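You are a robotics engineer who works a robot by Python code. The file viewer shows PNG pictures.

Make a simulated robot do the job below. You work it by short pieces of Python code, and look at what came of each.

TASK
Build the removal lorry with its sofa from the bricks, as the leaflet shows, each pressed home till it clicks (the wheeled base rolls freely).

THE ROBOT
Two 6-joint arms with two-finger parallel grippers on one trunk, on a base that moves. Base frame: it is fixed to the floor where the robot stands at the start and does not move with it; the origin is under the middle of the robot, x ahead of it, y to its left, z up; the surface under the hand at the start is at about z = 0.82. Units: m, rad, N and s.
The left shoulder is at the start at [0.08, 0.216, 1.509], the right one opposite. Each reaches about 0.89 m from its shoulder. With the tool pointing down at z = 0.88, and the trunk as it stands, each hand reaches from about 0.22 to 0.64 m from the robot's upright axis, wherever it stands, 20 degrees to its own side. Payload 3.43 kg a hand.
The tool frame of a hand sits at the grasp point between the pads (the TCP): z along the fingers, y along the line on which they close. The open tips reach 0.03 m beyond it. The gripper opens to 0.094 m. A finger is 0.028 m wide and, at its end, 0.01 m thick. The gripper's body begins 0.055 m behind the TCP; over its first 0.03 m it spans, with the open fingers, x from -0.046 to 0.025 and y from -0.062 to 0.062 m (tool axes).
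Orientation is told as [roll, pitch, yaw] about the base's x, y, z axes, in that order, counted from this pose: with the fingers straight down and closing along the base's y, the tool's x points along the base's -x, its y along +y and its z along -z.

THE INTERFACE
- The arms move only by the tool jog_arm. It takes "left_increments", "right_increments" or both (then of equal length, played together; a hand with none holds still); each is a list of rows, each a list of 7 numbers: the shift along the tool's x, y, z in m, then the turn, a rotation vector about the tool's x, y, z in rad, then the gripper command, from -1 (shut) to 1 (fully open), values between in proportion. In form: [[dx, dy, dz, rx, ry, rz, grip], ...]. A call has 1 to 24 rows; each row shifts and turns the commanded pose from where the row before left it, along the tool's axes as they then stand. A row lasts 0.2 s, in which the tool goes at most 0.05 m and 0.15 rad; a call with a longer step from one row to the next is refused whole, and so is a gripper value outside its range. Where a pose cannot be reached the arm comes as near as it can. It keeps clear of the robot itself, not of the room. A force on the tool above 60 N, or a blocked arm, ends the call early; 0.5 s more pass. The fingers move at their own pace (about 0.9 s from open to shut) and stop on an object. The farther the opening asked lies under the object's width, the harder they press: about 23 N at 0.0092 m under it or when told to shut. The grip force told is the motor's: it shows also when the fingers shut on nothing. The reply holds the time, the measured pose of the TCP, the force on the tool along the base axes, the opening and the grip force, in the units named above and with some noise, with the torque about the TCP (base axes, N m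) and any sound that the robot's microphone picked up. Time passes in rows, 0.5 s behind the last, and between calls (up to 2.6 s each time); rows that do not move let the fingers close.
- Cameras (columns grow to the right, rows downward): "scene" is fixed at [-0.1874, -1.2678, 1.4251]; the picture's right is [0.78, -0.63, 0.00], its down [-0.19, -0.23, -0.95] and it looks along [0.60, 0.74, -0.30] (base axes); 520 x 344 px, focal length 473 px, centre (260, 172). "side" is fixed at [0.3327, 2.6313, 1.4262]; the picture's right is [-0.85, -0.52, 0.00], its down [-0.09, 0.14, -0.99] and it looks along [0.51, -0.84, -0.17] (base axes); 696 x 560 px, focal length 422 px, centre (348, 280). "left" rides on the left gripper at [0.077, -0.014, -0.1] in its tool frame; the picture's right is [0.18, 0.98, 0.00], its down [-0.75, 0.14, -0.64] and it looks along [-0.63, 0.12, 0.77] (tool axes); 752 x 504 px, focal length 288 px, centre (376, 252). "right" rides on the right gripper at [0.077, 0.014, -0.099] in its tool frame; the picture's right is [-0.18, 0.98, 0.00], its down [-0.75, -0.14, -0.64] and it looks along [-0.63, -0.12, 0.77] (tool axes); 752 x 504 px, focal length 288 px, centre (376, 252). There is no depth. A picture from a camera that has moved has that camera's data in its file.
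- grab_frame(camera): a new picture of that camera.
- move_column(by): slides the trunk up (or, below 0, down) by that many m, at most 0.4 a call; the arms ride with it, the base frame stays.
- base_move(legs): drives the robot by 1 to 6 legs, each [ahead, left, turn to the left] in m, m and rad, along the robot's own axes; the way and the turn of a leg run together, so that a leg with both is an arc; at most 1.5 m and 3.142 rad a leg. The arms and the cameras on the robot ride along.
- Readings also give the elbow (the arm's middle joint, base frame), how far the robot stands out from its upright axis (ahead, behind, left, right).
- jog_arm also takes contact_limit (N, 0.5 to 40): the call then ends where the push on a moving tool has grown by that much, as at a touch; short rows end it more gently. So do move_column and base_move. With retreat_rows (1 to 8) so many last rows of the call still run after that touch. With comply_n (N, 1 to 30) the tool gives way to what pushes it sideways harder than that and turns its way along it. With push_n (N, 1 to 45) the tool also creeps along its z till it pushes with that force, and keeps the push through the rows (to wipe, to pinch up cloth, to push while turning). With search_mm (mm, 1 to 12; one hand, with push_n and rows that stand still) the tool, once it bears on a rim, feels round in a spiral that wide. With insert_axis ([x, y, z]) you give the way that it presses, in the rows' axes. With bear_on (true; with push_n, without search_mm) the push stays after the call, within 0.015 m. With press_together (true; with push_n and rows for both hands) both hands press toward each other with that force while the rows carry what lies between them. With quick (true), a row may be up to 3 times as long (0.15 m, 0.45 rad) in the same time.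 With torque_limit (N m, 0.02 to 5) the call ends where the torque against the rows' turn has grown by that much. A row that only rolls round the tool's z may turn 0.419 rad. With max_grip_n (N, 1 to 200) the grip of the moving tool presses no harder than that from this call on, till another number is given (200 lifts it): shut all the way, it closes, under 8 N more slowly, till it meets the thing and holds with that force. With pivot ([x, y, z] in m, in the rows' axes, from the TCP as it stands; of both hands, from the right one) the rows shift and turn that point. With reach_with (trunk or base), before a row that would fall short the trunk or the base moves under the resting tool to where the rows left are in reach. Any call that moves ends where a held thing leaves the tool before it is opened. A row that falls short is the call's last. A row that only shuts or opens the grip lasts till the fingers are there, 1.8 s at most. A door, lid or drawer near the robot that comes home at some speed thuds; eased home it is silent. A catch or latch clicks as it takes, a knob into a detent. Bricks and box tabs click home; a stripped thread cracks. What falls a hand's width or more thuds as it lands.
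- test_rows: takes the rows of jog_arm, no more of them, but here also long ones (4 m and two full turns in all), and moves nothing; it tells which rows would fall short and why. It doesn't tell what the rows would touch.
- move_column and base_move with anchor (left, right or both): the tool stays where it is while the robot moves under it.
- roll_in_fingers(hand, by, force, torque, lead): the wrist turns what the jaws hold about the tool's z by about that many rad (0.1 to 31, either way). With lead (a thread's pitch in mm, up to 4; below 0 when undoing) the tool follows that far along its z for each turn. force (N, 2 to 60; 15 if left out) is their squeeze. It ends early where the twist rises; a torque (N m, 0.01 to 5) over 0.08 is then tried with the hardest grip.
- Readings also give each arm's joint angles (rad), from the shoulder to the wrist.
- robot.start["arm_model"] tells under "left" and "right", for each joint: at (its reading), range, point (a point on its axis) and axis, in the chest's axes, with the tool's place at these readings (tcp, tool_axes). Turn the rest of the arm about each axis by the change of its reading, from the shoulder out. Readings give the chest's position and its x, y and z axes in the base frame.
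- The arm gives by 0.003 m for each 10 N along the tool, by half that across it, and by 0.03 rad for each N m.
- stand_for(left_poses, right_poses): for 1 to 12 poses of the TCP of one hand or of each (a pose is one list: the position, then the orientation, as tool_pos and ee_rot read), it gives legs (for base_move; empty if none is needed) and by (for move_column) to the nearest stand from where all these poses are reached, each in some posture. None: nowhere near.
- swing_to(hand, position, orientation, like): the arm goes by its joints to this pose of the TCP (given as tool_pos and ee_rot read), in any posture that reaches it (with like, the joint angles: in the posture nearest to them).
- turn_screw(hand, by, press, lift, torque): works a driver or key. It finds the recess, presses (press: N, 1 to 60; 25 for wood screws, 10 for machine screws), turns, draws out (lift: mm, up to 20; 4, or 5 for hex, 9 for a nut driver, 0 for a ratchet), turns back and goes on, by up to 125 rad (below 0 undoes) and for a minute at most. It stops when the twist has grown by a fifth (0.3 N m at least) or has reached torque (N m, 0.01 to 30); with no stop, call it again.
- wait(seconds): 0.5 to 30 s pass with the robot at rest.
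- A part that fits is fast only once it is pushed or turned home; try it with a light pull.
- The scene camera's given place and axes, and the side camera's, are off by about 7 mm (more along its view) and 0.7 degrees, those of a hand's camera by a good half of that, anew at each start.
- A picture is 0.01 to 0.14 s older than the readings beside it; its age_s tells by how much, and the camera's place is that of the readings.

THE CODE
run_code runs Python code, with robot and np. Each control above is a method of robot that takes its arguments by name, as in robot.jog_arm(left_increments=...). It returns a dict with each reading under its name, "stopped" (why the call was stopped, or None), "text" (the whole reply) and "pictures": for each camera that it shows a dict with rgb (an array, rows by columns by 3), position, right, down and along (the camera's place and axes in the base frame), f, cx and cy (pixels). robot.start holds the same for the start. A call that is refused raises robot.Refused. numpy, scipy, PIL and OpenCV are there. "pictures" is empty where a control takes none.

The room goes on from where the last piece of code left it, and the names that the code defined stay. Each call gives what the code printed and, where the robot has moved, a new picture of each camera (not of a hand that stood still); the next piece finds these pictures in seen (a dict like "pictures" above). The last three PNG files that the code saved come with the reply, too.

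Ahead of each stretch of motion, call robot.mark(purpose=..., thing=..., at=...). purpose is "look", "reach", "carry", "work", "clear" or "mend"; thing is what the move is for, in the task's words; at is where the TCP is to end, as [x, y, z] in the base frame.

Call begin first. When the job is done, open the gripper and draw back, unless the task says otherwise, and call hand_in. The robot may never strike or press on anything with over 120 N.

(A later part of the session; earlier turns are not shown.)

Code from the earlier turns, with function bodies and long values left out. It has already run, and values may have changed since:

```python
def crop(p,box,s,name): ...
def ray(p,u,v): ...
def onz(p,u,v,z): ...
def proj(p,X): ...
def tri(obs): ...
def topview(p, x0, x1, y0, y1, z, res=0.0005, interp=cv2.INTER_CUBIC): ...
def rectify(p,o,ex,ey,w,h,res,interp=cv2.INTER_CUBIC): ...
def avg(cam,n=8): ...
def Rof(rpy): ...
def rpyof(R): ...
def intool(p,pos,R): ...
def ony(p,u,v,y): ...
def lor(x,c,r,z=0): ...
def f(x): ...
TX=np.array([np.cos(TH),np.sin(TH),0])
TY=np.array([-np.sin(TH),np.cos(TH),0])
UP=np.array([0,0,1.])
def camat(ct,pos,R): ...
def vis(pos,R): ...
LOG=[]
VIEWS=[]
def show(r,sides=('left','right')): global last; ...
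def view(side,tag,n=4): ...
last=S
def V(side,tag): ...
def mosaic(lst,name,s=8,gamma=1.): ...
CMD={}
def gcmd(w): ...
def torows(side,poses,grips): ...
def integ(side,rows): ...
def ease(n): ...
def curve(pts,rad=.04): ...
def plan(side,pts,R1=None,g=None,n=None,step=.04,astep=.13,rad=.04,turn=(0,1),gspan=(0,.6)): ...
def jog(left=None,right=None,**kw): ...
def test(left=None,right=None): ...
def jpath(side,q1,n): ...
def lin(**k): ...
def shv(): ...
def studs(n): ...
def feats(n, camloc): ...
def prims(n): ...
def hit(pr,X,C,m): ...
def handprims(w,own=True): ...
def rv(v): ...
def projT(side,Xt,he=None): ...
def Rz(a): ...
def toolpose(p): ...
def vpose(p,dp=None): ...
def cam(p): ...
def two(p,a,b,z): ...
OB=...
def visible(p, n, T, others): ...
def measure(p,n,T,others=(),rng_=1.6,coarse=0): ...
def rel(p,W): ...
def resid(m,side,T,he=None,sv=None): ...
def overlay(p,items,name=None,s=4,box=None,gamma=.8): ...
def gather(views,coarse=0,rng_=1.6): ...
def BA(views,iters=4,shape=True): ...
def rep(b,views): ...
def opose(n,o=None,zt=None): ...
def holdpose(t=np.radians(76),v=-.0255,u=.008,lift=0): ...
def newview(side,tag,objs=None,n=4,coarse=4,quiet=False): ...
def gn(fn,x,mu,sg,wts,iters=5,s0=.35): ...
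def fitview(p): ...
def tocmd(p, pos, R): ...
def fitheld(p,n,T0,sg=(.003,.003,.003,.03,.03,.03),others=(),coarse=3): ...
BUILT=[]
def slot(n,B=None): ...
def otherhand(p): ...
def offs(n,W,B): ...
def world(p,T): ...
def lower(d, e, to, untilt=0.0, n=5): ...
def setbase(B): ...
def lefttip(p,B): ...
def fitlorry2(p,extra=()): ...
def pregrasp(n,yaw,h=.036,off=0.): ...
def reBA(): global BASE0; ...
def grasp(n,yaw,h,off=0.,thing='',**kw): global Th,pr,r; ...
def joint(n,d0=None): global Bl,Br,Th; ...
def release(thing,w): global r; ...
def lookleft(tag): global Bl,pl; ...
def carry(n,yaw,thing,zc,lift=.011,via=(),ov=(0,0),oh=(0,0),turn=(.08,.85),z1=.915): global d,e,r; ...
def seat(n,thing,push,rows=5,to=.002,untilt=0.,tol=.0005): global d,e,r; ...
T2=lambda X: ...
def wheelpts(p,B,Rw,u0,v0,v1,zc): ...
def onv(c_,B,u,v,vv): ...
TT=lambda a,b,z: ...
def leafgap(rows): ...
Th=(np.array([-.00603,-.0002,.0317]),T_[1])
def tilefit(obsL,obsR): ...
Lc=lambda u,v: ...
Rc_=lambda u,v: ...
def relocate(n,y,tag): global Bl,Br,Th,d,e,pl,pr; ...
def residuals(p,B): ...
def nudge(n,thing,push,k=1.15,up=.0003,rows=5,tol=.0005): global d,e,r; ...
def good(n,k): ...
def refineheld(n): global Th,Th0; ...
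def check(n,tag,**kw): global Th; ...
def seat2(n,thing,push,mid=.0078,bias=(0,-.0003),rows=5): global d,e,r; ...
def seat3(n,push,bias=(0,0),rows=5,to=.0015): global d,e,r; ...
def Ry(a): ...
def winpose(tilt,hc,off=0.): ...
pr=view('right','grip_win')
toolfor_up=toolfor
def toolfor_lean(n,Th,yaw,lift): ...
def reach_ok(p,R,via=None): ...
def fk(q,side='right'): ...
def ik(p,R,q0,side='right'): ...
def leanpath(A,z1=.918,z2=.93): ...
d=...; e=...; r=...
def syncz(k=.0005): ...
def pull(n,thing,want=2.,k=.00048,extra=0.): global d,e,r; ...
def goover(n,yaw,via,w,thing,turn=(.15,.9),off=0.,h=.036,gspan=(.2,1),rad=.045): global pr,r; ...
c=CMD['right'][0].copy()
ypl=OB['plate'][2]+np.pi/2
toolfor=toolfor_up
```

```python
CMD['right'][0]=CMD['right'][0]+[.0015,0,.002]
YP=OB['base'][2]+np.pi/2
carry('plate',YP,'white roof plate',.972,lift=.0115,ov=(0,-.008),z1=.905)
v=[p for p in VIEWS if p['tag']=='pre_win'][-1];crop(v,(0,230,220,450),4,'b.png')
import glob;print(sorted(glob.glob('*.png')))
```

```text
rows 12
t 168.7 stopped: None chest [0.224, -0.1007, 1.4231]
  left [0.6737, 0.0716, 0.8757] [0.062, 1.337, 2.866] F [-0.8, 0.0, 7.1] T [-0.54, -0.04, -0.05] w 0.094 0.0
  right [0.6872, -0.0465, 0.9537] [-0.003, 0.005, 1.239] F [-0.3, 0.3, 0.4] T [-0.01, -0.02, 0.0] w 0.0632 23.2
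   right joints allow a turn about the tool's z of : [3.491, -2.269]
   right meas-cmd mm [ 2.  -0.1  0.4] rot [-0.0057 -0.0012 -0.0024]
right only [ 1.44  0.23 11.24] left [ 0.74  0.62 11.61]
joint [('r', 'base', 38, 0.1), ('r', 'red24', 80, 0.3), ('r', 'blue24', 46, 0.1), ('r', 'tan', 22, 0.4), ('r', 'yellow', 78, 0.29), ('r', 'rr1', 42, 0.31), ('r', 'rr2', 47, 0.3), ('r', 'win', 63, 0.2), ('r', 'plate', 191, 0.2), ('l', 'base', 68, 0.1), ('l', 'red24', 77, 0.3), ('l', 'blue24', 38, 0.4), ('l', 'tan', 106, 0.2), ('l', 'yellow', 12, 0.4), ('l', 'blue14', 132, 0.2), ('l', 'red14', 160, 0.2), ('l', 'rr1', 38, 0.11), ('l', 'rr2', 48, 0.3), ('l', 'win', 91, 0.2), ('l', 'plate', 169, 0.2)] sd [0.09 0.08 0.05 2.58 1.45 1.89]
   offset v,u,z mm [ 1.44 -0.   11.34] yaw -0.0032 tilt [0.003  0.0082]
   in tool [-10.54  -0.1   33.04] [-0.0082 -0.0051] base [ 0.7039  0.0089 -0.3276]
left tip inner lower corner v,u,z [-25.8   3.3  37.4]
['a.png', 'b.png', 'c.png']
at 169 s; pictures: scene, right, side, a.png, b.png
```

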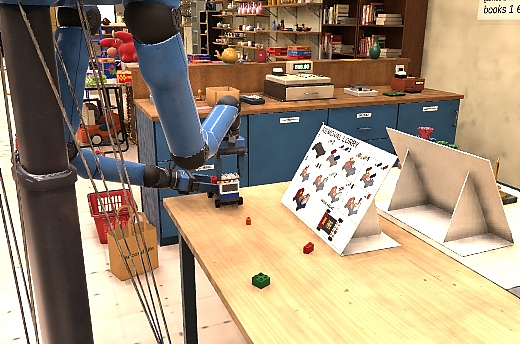

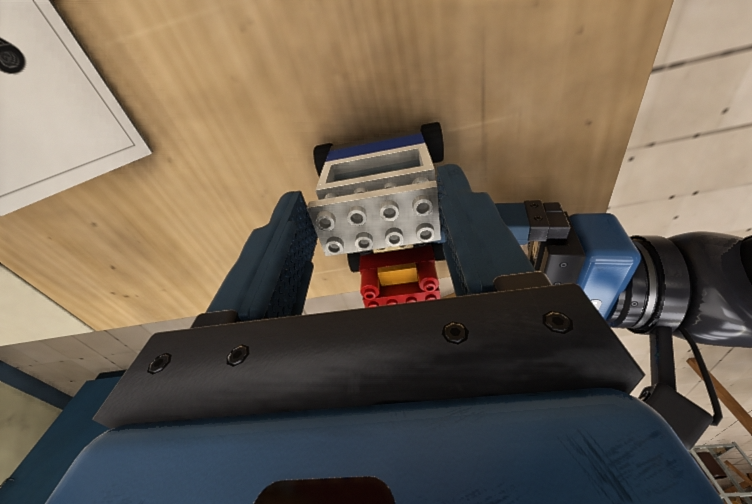

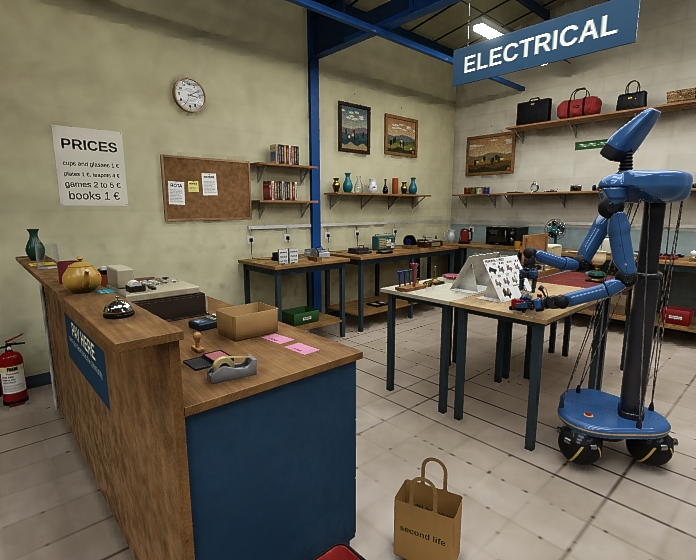

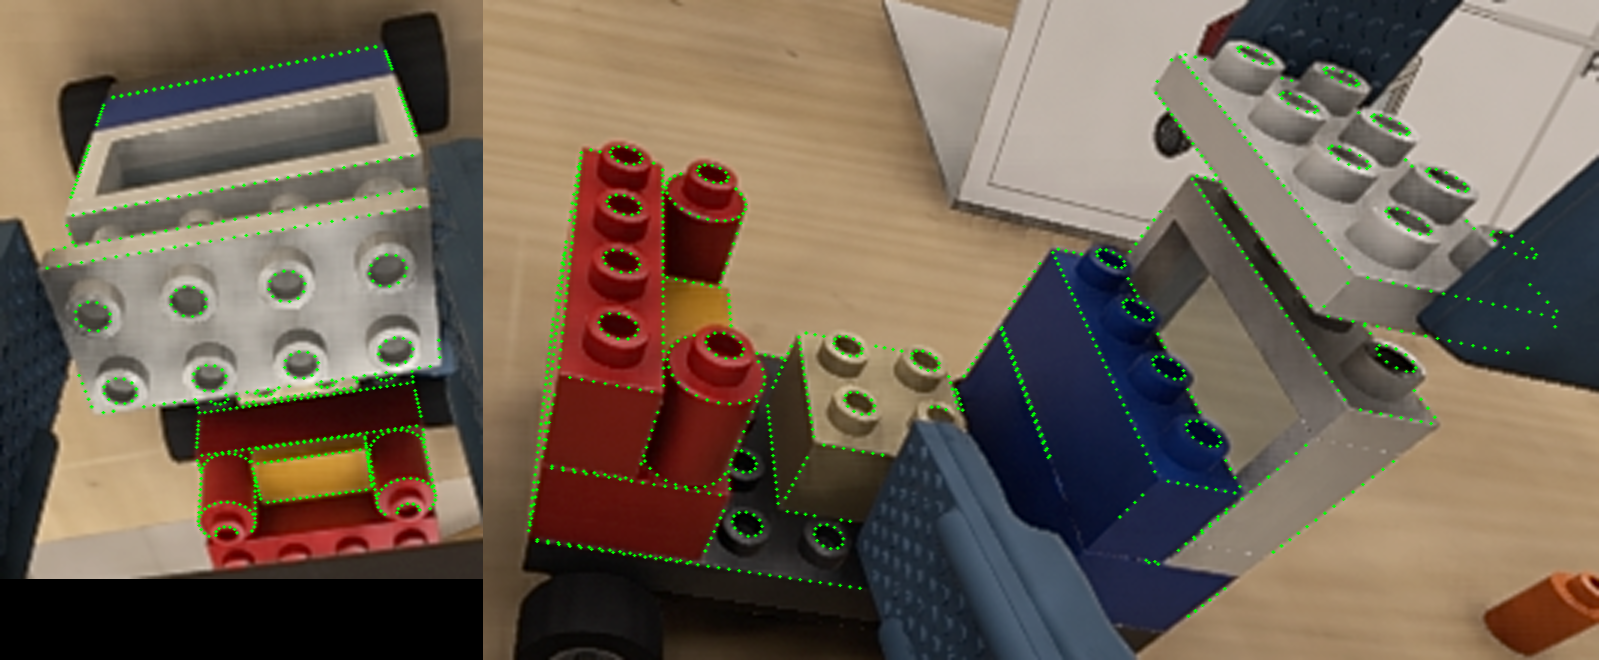

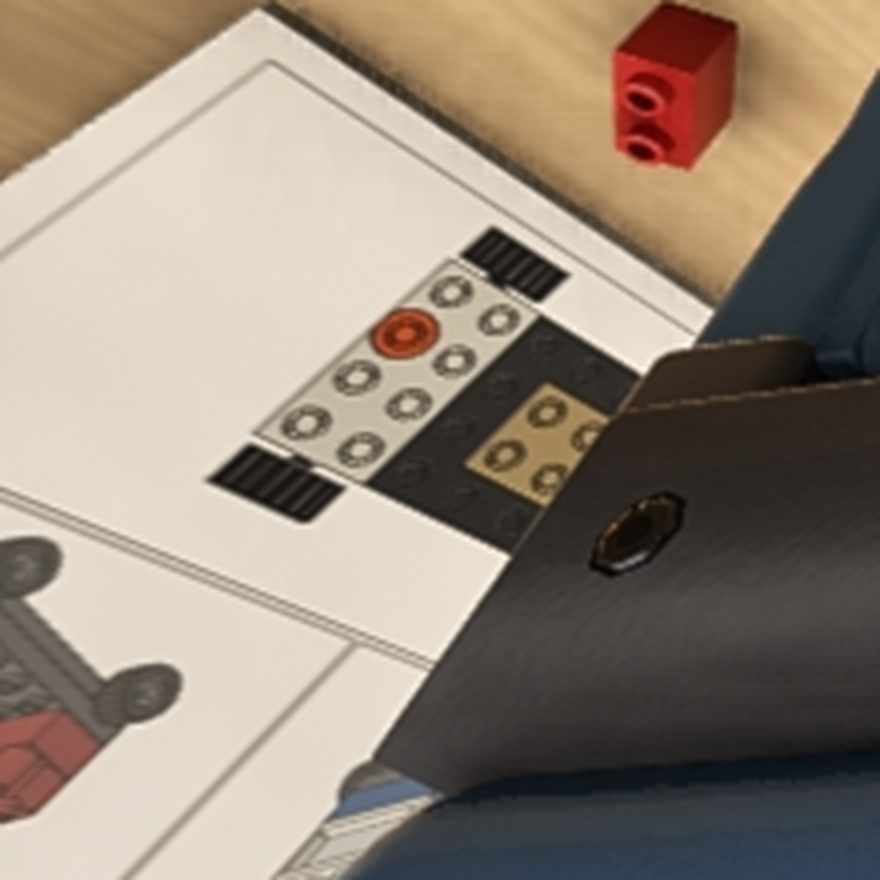

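```python
seat2('plate','white roof plate',0,mid=.0072,bias=(-.0001,-.0002))
```

```text
t 170.0 stopped: None chest [0.2241, -0.1004, 1.4231]
  left [0.6738, 0.0718, 0.8757] [0.062, 1.337, 2.866] F [-0.9, 0.1, 9.3] T [-0.49, -0.04, -0.05] w 0.094 0.1
  right [0.6859, -0.0455, 0.949] [-0.003, 0.005, 1.239] F [0.5, -0.3, 0.3] T [-0.02, -0.02, 0.0] w 0.0632 22.8
   right joints allow a turn about the tool's z of : [3.491, -2.269]
   right meas-cmd mm [ 2.2  0.6 -0.1] rot [-0.0057 -0.0012 -0.0056]
right only [ 0.2  -0.12  7.47] left [-0.4   0.26  7.51]
joint [('r', 'base', 44, 0.1), ('r', 'red24', 77, 0.29), ('r', 'blue24', 46, 0.1), ('r', 'tan', 32, 0.3), ('r', 'yellow', 78, 0.21), ('r', 'rr1', 33, 0.4), ('r', 'rr2', 37, 0.3), ('r', 'win', 64, 0.2), ('r', 'plate', 189, 0.2), ('l', 'base', 69, 0.11), ('l', 'red24', 78, 0.29), ('l', 'blue24', 38, 0.4), ('l', 'tan', 107, 0.2), ('l', 'yellow', 12, 0.4), ('l', 'blue14', 130, 0.3), ('l', 'red14', 160, 0.19), ('l', 'rr1', 39, 0.11), ('l', 'rr2', 50, 0.3), ('l', 'win', 47, 0.19), ('l', 'plate', 166, 0.2)] sd [0.08 0.08 0.05 2.66 1.54 1.95]
   offset v,u,z mm [ 0.18 -0.19  7.28] yaw -0.0023 tilt [0.0027 0.0109]
   in tool [-10.49  -0.09  33.07] [-0.0109 -0.005 ] base [ 0.7043  0.009  -0.3285]
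left tip inner lower corner v,u,z [-25.8   3.3  37.4]
t 171.1 stopped: None chest [0.2239, -0.1005, 1.4232]
  left [0.6737, 0.0717, 0.8757] [0.059, 1.337, 2.863] F [-0.4, 0.7, 8.3] T [-0.47, -0.02, -0.03] w 0.0939 0.1
  right [0.6849, -0.0467, 0.9447] [-0.005, 0.004, 1.241] F [1.7, -0.1, 3.9] T [-0.01, -0.08, 0.08] w 0.0632 22.8
   right joints allow a turn about the tool's z of : [3.491, -2.269]
   right meas-cmd mm [ 1.4 -0.7  1.3] rot [-0.0054 -0.0034 -0.0052]
right only [-0.   -0.03  3.31] left [-0.26  0.09  3.24]
joint [('r', 'base', 50, 0.1), ('r', 'red24', 69, 0.19), ('r', 'blue24', 46, 0.2), ('r', 'tan', 40, 0.25), ('r', 'yellow', 77, 0.3), ('r', 'rr1', 30, 0.3), ('r', 'rr2', 31, 0.3), ('r', 'win', 60, 0.2), ('r', 'plate', 190, 0.2), ('l', 'base', 69, 0.19), ('l', 'red24', 79, 0.3), ('l', 'blue24', 38, 0.3), ('l', 'tan', 108, 0.21), ('l', 'yellow', 12, 0.4), ('l', 'blue14', 129, 0.3), ('l', 'red14', 160, 0.19), ('l', 'rr1', 38, 0.1), ('l', 'rr2', 49, 0.3), ('l', 'win', 38, 0.2), ('l', 'plate', 173, 0.2)] sd [0.08 0.07 0.05 2.66 1.56 1.96]
   offset v,u,z mm [-0.01 -0.09  3.14] yaw -0.0004 tilt [0.0009 0.0094]
   in tool [-10.47  -0.1   33.02] [-0.0103 -0.0054] base [ 0.7037  0.0088 -0.3272]
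left tip inner lower corner v,u,z [-25.8   3.3  37.5]
at 171 s; pictures: scene, right, side, a.png
```

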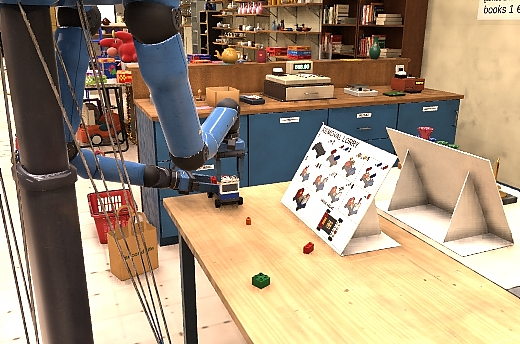

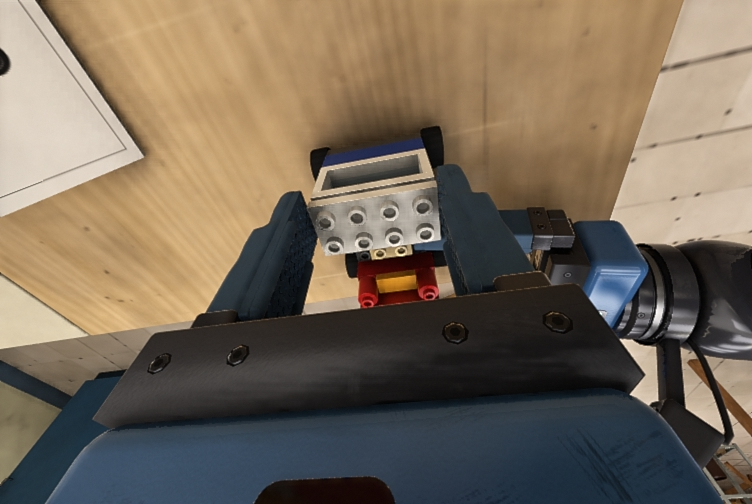

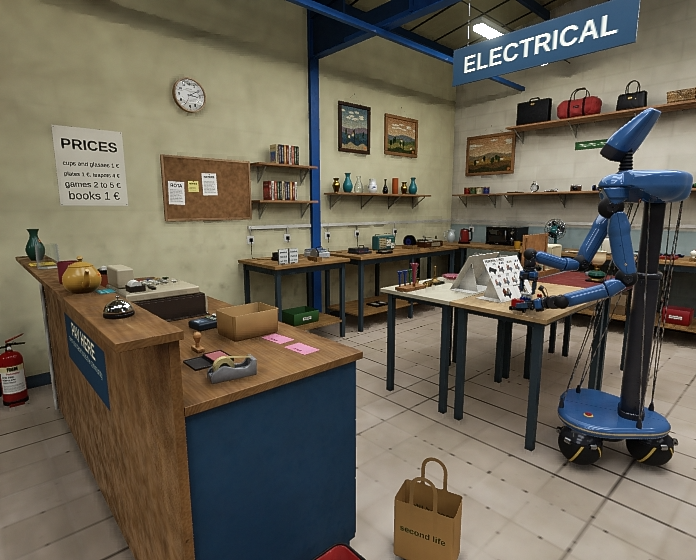

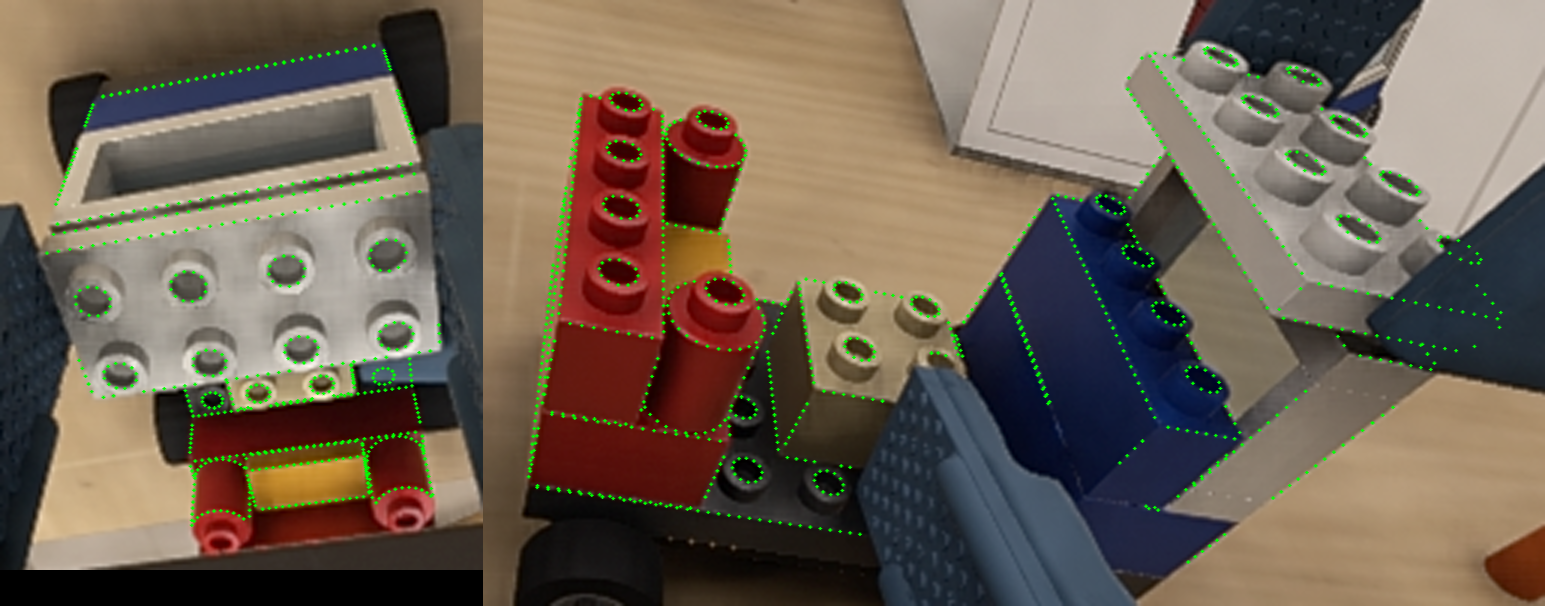

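```python
r=jog(None,[[0,0,0,0,0,0,-1]]*5,push_n=20);d,e=check('plate','pressed_')
```

```text
t 172.3 stopped: None chest [0.2223, -0.1009, 1.4233]
  left [0.6725, 0.0738, 0.8749] [0.043, 1.336, 2.85] F [1.6, 2.6, 6.1] T [-0.39, -0.06, 0.09] w 0.0934 0.0
  right [0.6848, -0.045, 0.9422] [-0.006, 0.003, 1.24] F [0.2, -2.1, 19.4] T [-0.03, 0.08, 0.07] w 0.0632 22.8
   left_mean force : [0.65, 0.87, 7.26]
   right_mean force : [0.25, -1.22, 14.19]
   right joints allow a turn about the tool's z of : [3.491, -2.269]
   heard : click
   right meas-cmd mm [ 1.3  1.  -1.2] rot [-0.0048 -0.0047 -0.0062]
right only [ 0.12  0.51 -0.2 ] left [-0.19  0.16 -0.21]
joint [('r', 'base', 51, 0.1), ('r', 'red24', 70, 0.2), ('r', 'blue24', 46, 0.12), ('r', 'tan', 54, 0.2), ('r', 'yellow', 62, 0.2), ('r', 'rr1', 20, 0.39), ('r', 'rr2', 22, 0.2), ('r', 'win', 54, 0.2), ('r', 'plate', 181, 0.29), ('l', 'base', 68, 0.11), ('l', 'red24', 76, 0.41), ('l', 'blue24', 33, 0.3), ('l', 'tan', 106, 0.2), ('l', 'yellow', 12, 0.45), ('l', 'blue14', 128, 0.29), ('l', 'red14', 155, 0.19), ('l', 'rr1', 38, 0.15), ('l', 'rr2', 50, 0.3), ('l', 'win', 31, 0.3), ('l', 'plate', 170, 0.2)] sd [0.09 0.08 0.06 2.78 1.66 2.01]
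   offset v,u,z mm [-0.05  0.3  -0.14] yaw 0.0007 tilt [-0.      0.0052]
   in tool [-10.67  -0.05  33.18] [-0.0038 -0.007 ] base [ 0.7036  0.0098 -0.328 ]
left tip inner lower corner v,u,z [-25.9   3.1  37.6]
at 172 s; pictures: scene, right, side, a.png
```

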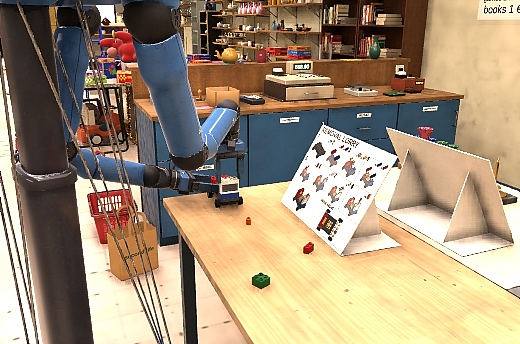

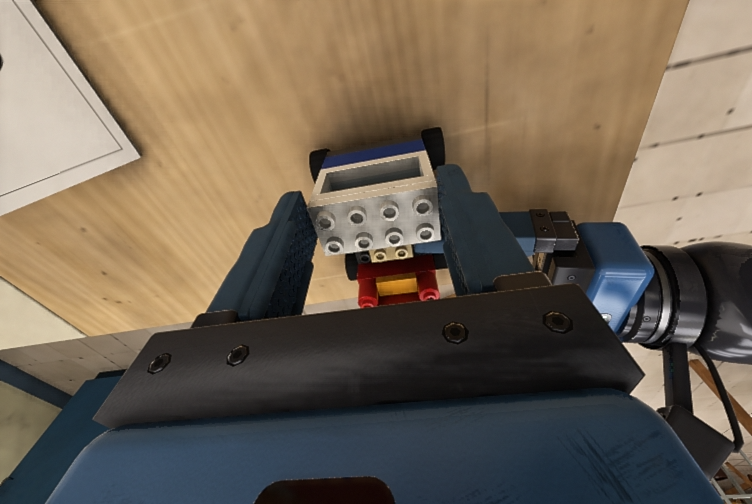

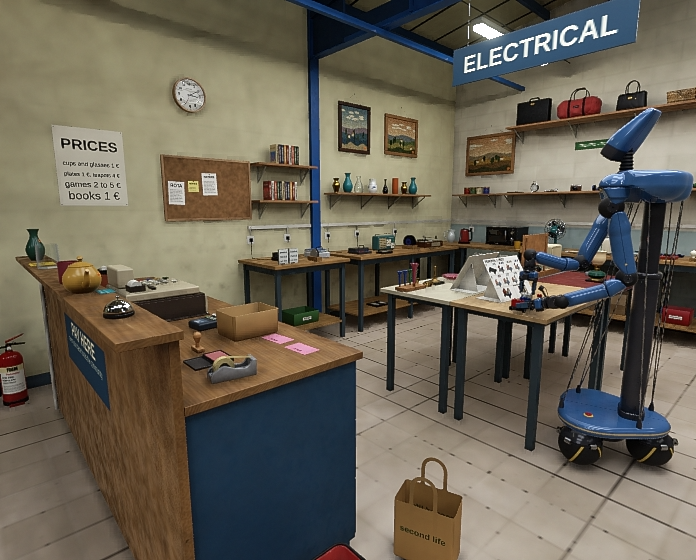

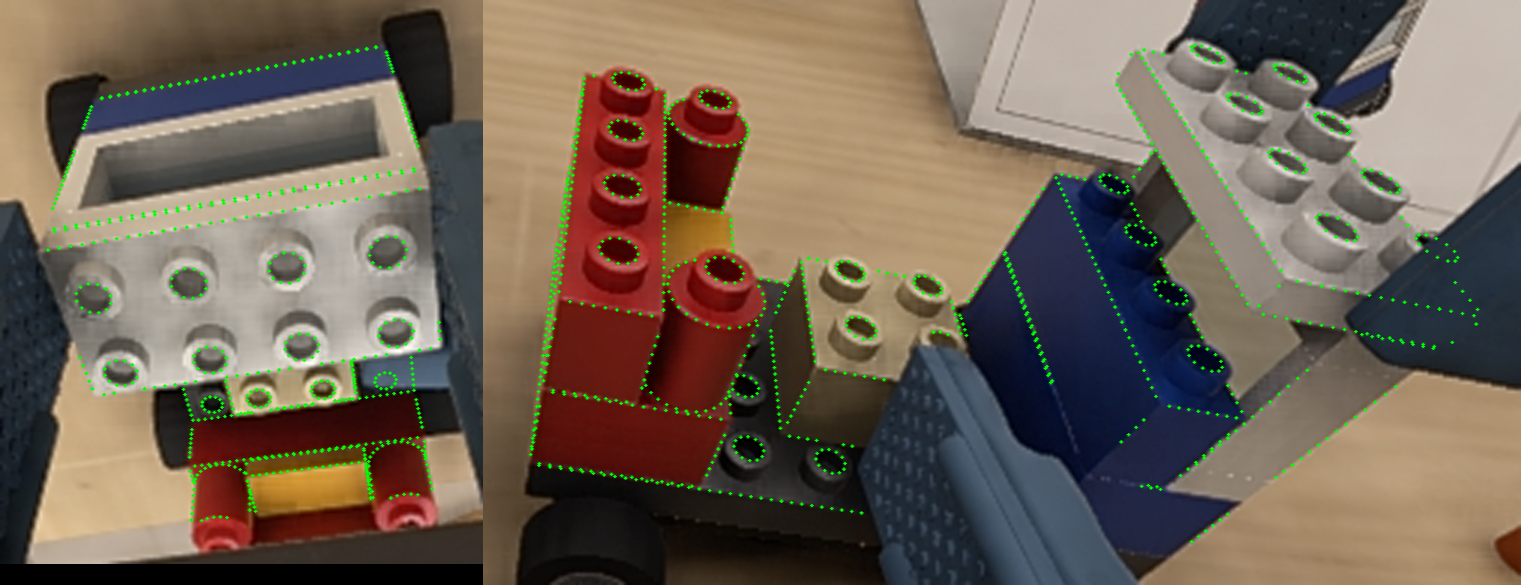

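```python
BUILT.append('plate')
F=pull('plate','white roof plate',want=2.,k=.00043);print('pull',F)
if d[2]<.0008:
    release('white roof plate',.076)
    c=CMD['right'][0].copy();YP=OB['base'][2]+np.pi/2
    if goover('orange',YP,[c+UP*.022-TY*.03],.04,'orange round brick',turn=(.2,.8),off=-.006,h=.036,gspan=(.4,1),rad=.03): lookleft('after_plate')
```

```text
t 173.3 stopped: None chest [0.223, -0.1007, 1.423]
  left [0.6729, 0.0727, 0.8734] [0.066, 1.336, 2.868] F [-1.8, -0.7, 8.8] T [-0.53, 0.0, -0.06] w 0.0941 0.0
  right [0.6848, -0.047, 0.9413] [-0.006, 0.004, 1.24] F [1.4, -0.6, -0.7] T [0.02, -0.07, 0.05] w 0.0632 22.6
   right joints allow a turn about the tool's z of : [3.491, -2.269]
   right meas-cmd mm [ 1.3 -1.   0.1] rot [-0.0057 -0.0044 -0.0062]
right only [ 0.08  0.5  -0.53] left [ 0.17 -0.14 -0.48]
joint [('r', 'base', 51, 0.1), ('r', 'red24', 71, 0.2), ('r', 'blue24', 46, 0.1), ('r', 'tan', 54, 0.2), ('r', 'yellow', 62, 0.2), ('r', 'rr1', 21, 0.4), ('r', 'rr2', 22, 0.2), ('r', 'win', 56, 0.19), ('r', 'plate', 181, 0.26), ('l', 'base', 69, 0.11), ('l', 'red24', 78, 0.29), ('l', 'blue24', 37, 0.3), ('l', 'tan', 108, 0.2), ('l', 'yellow', 12, 0.4), ('l', 'blue14', 125, 0.29), ('l', 'red14', 161, 0.2), ('l', 'rr1', 38, 0.1), ('l', 'rr2', 50, 0.35), ('l', 'win', 31, 0.21), ('l', 'plate', 171, 0.2)] sd [0.08 0.08 0.06 2.82 1.62 2.06]
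   offset v,u,z mm [-0.01  0.27 -0.15] yaw 0.0 tilt [0.0001 0.0048]
   in tool [-10.67  -0.07  33.14] [-0.0039 -0.0071] base [ 0.704   0.0085 -0.3282]
left tip inner lower corner v,u,z [-25.8   3.3  37.5]
pull -0.7
t 174.1 stopped: None chest [0.2226, -0.1005, 1.4232]
  left [0.673, 0.0732, 0.8735] [0.06, 1.337, 2.863] F [-1.1, 0.5, 8.3] T [-0.54, -0.01, -0.03] w 0.0941 0.1
  right [0.6844, -0.0456, 0.9421] [-0.006, 0.004, 1.24] F [-0.1, 0.1, 1.2] T [-0.01, 0.02, -0.04] w 0.0762 0.0
   left_mean force : [-0.84, -0.52, 8.25]
   right_mean force : [0.89, 0.41, -0.08]
   right joints allow a turn about the tool's z of : [3.491, -2.269]
   right meas-cmd mm [0.9 0.4 0.9] rot [-0.0057 -0.0044 -0.0062]
rows 6
[-1.9  -1.94 -1.92 -1.89 -1.82 -1.77]
t 175.8 stopped: None chest [0.2228, -0.1003, 1.4232]
  left [0.6731, 0.0716, 0.8743] [0.064, 1.336, 2.866] F [0.2, 0.3, 9.1] T [-0.53, -0.04, -0.01] w 0.0941 0.1
  right [0.6498, -0.1922, 0.8848] [-0.002, 0.001, 1.241] F [-0.8, 0.4, -0.2] T [0.0, 0.03, 0.01] w 0.0402 0.1
   right joints allow a turn about the tool's z of : [3.84, -2.094]
   right meas-cmd mm [1.  0.4 1.3] rot [-0.0016 -0.0016 -0.0016]
right pre_orange [-0.  -0.6 -0.3 -0.1  0.1  0. ] {'orange': (66, 0.28)}
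left lorry shift [ 0.69 -0.8  -0.63  0.79 -0.85  2.88] sd [0.05 0.05 0.04 0.71 0.76 0.85] {'base': (68, 0.11), 'red24': (77, 0.39), 'blue24': (38, 0.25), 'tan': (108, 0.21), 'yellow': (12, 0.4), 'blue14': (127, 0.41), 'red14': (161, 0.2), 'rr1': (39, 0.1), 'rr2': (50, 0.3), 'win': (37, 0.2), 'plate': (212, 0.22)}
left tip inner lower corner v,u,z [-26.    3.3  37.7]
at 176 s; pictures: scene, right, side, a.png, c.png, b.png
```

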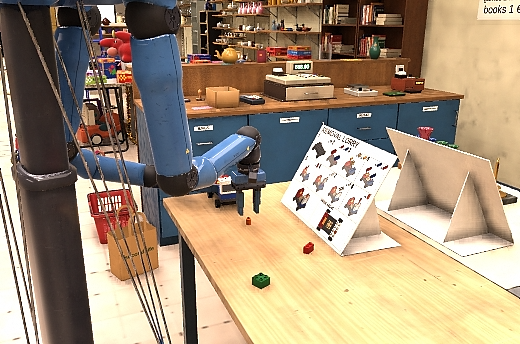

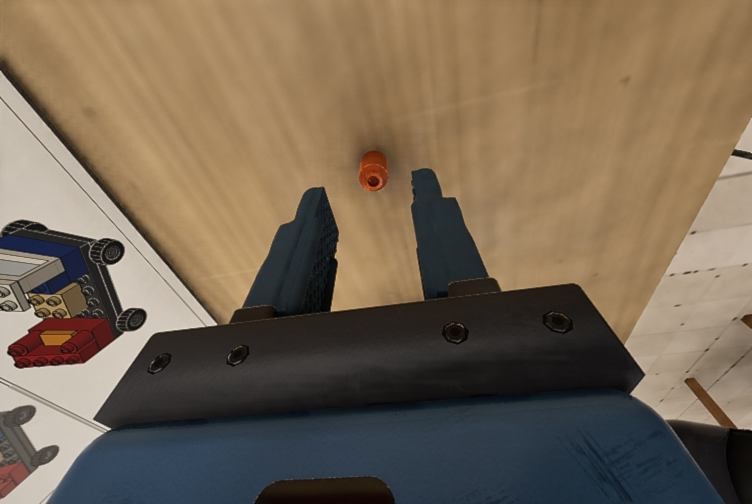

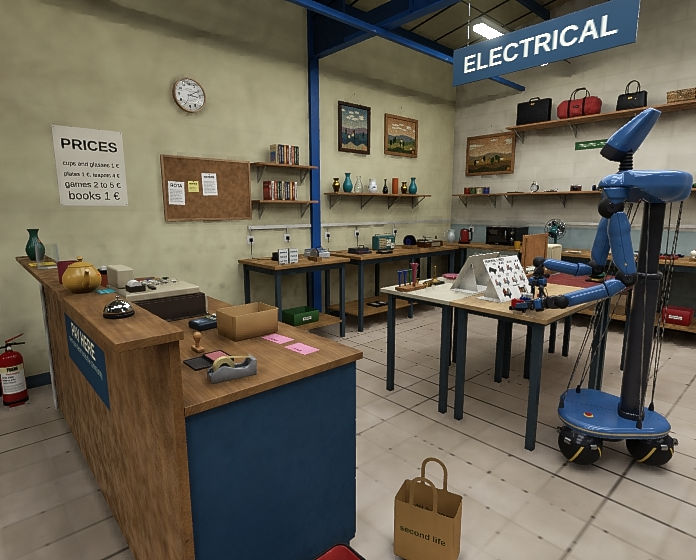

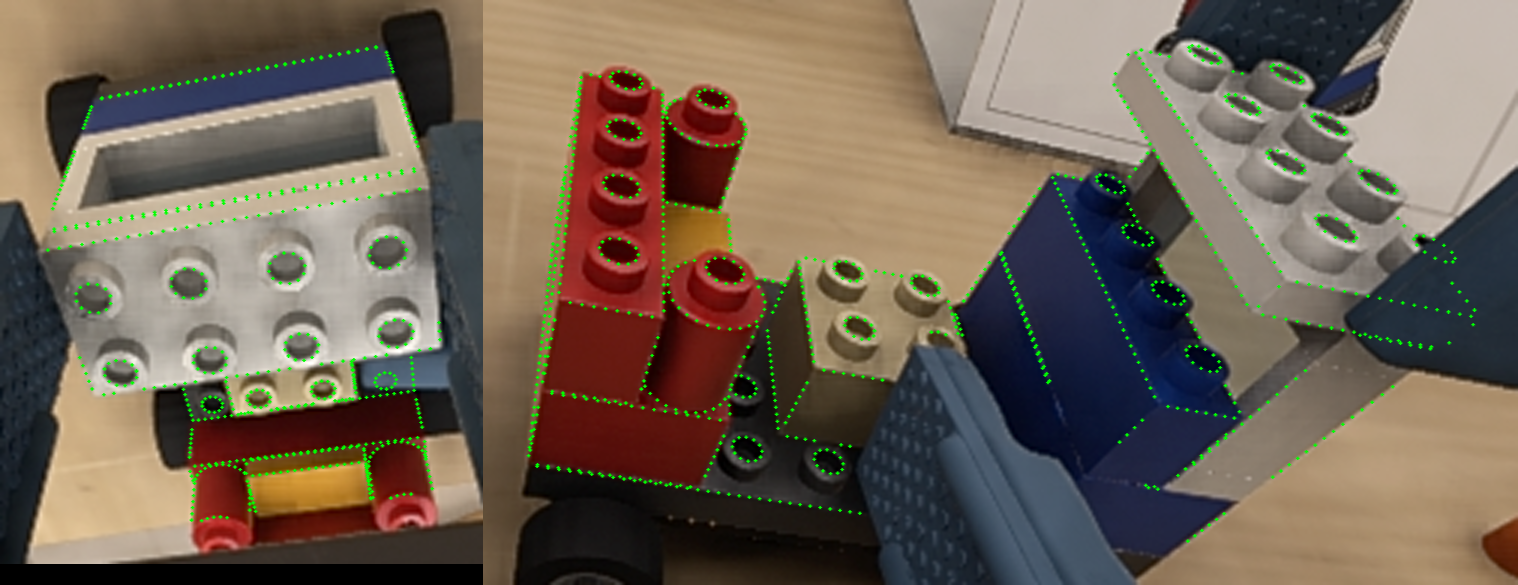

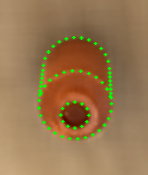

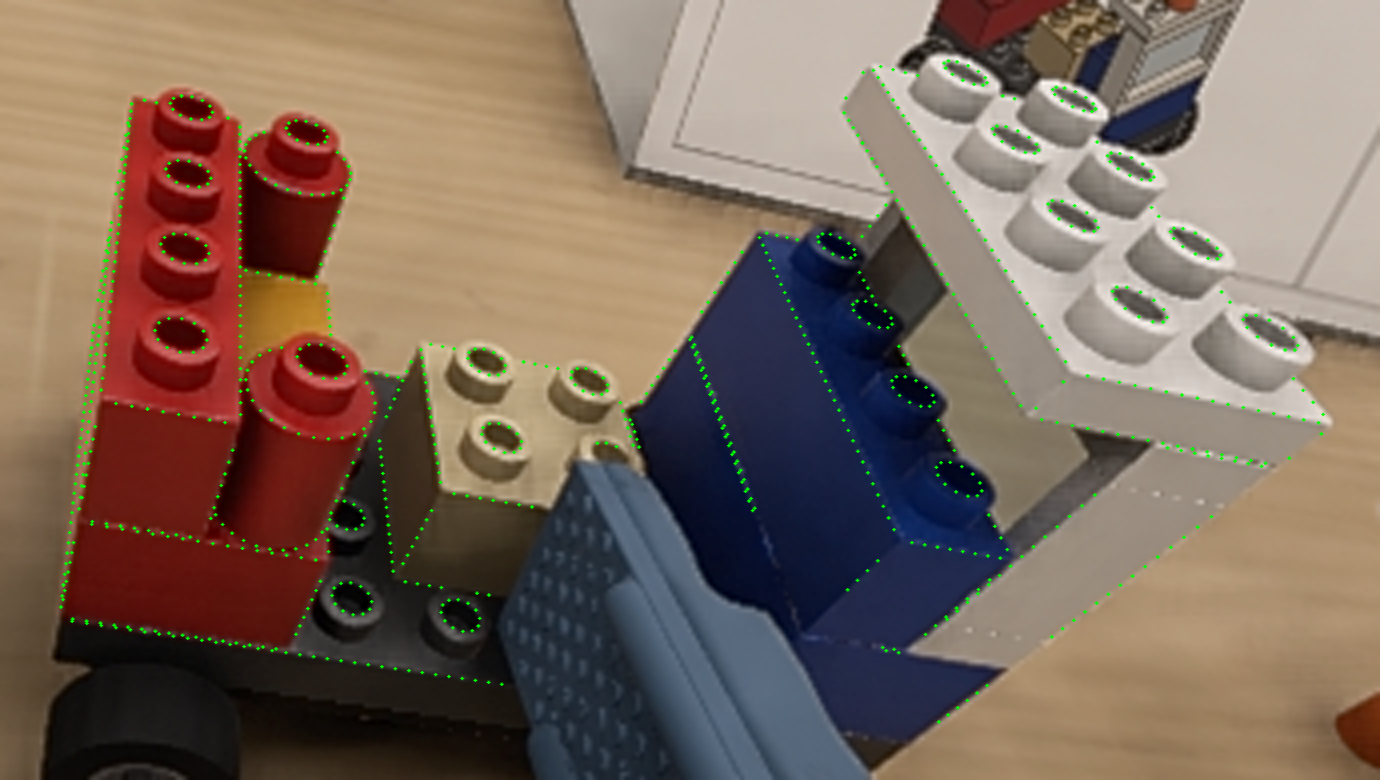

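```python
if good('orange',50):
    grasp('orange',YP,.0102,off=-.006,thing='orange round brick');refineheld('orange')
    overlay(pr,[('orange',Th)],'c.png',10)
```

```text
delta [-0.0009  0.0005 -0.0267]
t 178.1 stopped: None chest [0.2227, -0.1007, 1.4232]
  left [0.6731, 0.0714, 0.8743] [0.062, 1.338, 2.864] F [-1.1, 0.0, 8.3] T [-0.55, -0.07, -0.03] w 0.0941 0.1
  right [0.6488, -0.1924, 0.8575] [-0.004, 0.001, 1.241] F [-0.5, 0.3, -1.4] T [-0.01, 0.03, -0.01] w 0.0145 22.9
   right joints allow a turn about the tool's z of : [3.84, -2.094]
   right meas-cmd mm [ 0.9 -0.3  0.7] rot [-0.005  -0.0047 -0.0032]
held orange bottom centre in tool [ 5.73 -0.13 38.7 ] tilt [ 0.0017 -0.0027] xaxis [-0.3242 -0.946   0.002 ] sd [0.39 0.19 0.72 4.68 4.64 0.  ] 34 0.21
[] [ 5.7307 -0.4056 38.9458]
held orange bottom centre in tool [ 5.68 -0.13 38.78] tilt [ 0.0021 -0.0032] xaxis [-0.3242 -0.946   0.0023] sd [0.31 0.16 0.56 2.93 2.91 0.  ] 34 0.22
at 178 s; pictures: scene, right, side, c.png
```

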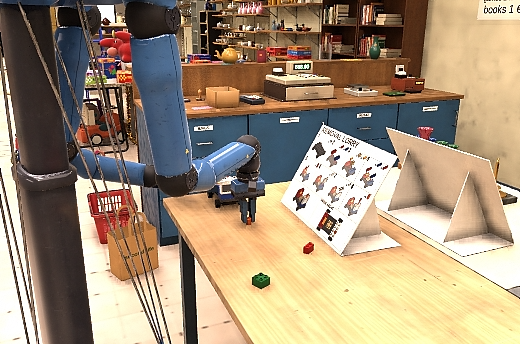

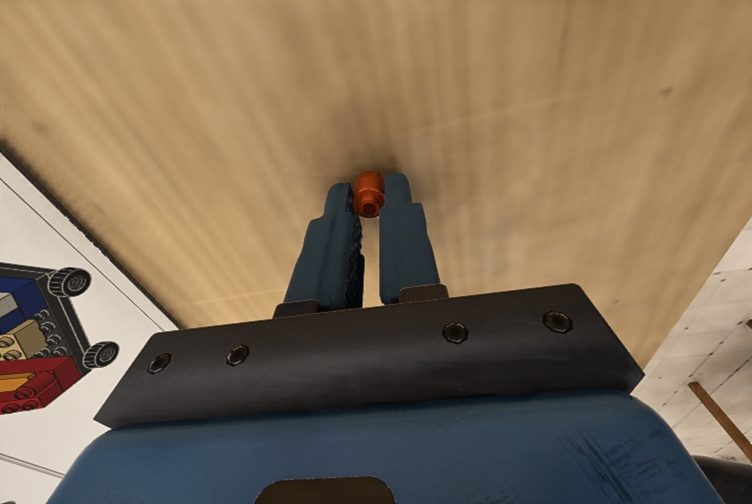

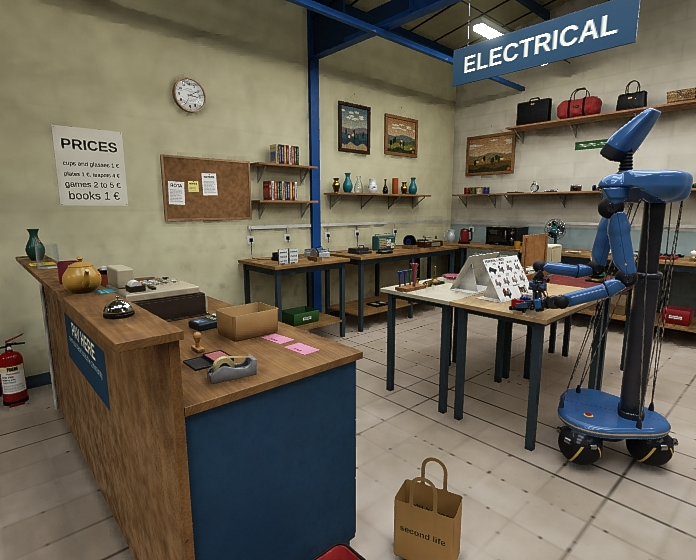

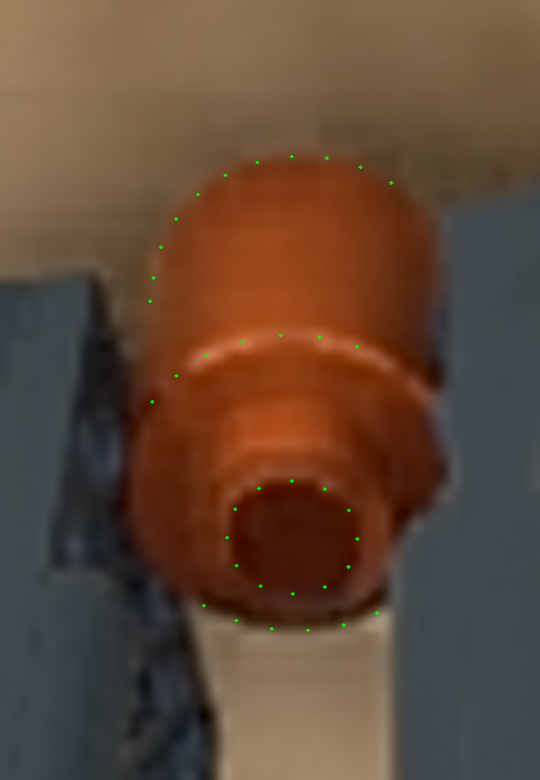

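```python
tp,tR=toolfor('orange',Th,YP,.0115);c0=CMD['right'][0];top=tp-TY*.02;top[2]=.984
rr=plan('right',[[c0[0],c0[1],.93],top,tp],tR,rad=.04,astep=.14,step=.045)
q=last['right_joint angles'];okc=True
for k in range(1,len(rr)+1):
    p_,R_,_=integ('right',rr[:k]);q=ik(p_,R_,q);b=(p_+R_@Th[0]-slot('orange')[0])@np.c_[TX,TY,UP]*1e3;print(k,b.round(1),q[5].round(3))
    if b[1]>-45 and b[2]<10: okc=False
if okc: carry('orange',YP,'orange round brick',.984,lift=.0115,ov=(0,-.02),z1=.93)
```

```text
1 [  20.4 -157.4  -81.3] -1.734
2 [  20.  -155.   -43.2] -1.852
3 [  15.9 -127.4  -12.4] -1.938
4 [ 10.1 -88.    3.5] -1.969
5 [  4.3 -48.5  18.8] -1.988
6 [  0.  -11.6  22. ] -1.965
7 [-0.   0.  11.5] -1.921
rows 7
t 180.0 stopped: None chest [0.2227, -0.1008, 1.4232]
  left [0.673, 0.0713, 0.8743] [0.062, 1.338, 2.864] F [-0.6, 0.4, 7.0] T [-0.5, -0.02, -0.02] w 0.0941 0.1
  right [0.6815, -0.0359, 0.9655] [-0.004, 0.001, 1.241] F [0.9, -0.9, -0.2] T [0.0, 0.01, -0.03] w 0.0144 23.3
   right joints allow a turn about the tool's z of : [3.491, -2.269]
   right meas-cmd mm [1.4 0.6 0.2] rot [-0.0022 -0.0035 -0.0016]
right only [ 0.88 -0.18 10.65] left [ 0.92 -0.28 10.93]
joint [('r', 'base', 32, 0.09), ('r', 'blue24', 46, 0.11), ('r', 'tan', 16, 0.4), ('r', 'yellow', 24, 0.3), ('r', 'red14', 14, 0.1), ('r', 'rr1', 10, 0.35), ('r', 'win', 58, 0.21), ('r', 'plate', 89, 0.23), ('r', 'orange', 33, 0.3), ('l', 'base', 69, 0.11), ('l', 'red24', 74, 0.31), ('l', 'blue24', 38, 0.19), ('l', 'tan', 108, 0.21), ('l', 'yellow', 13, 0.4), ('l', 'blue14', 126, 0.39), ('l', 'red14', 160, 0.19), ('l', 'rr1', 39, 0.1), ('l', 'rr2', 49, 0.3), ('l', 'win', 39, 0.19), ('l', 'plate', 210, 0.3), ('l', 'orange', 15, 0.11)] sd [0.14 0.12 0.08 5.1  3.78 0.  ]
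   offset v,u,z mm [ 0.92 -0.37 10.92] yaw 0.0 tilt [-0.0003 -0.0012]
   in tool [ 5.84 -0.19 38.49] [ 0.0001 -0.0019] base [ 0.7046  0.0089 -0.3276]
left tip inner lower corner v,u,z [-26.    3.3  37.7]
at 180 s; pictures: scene, right, side, a.png
```

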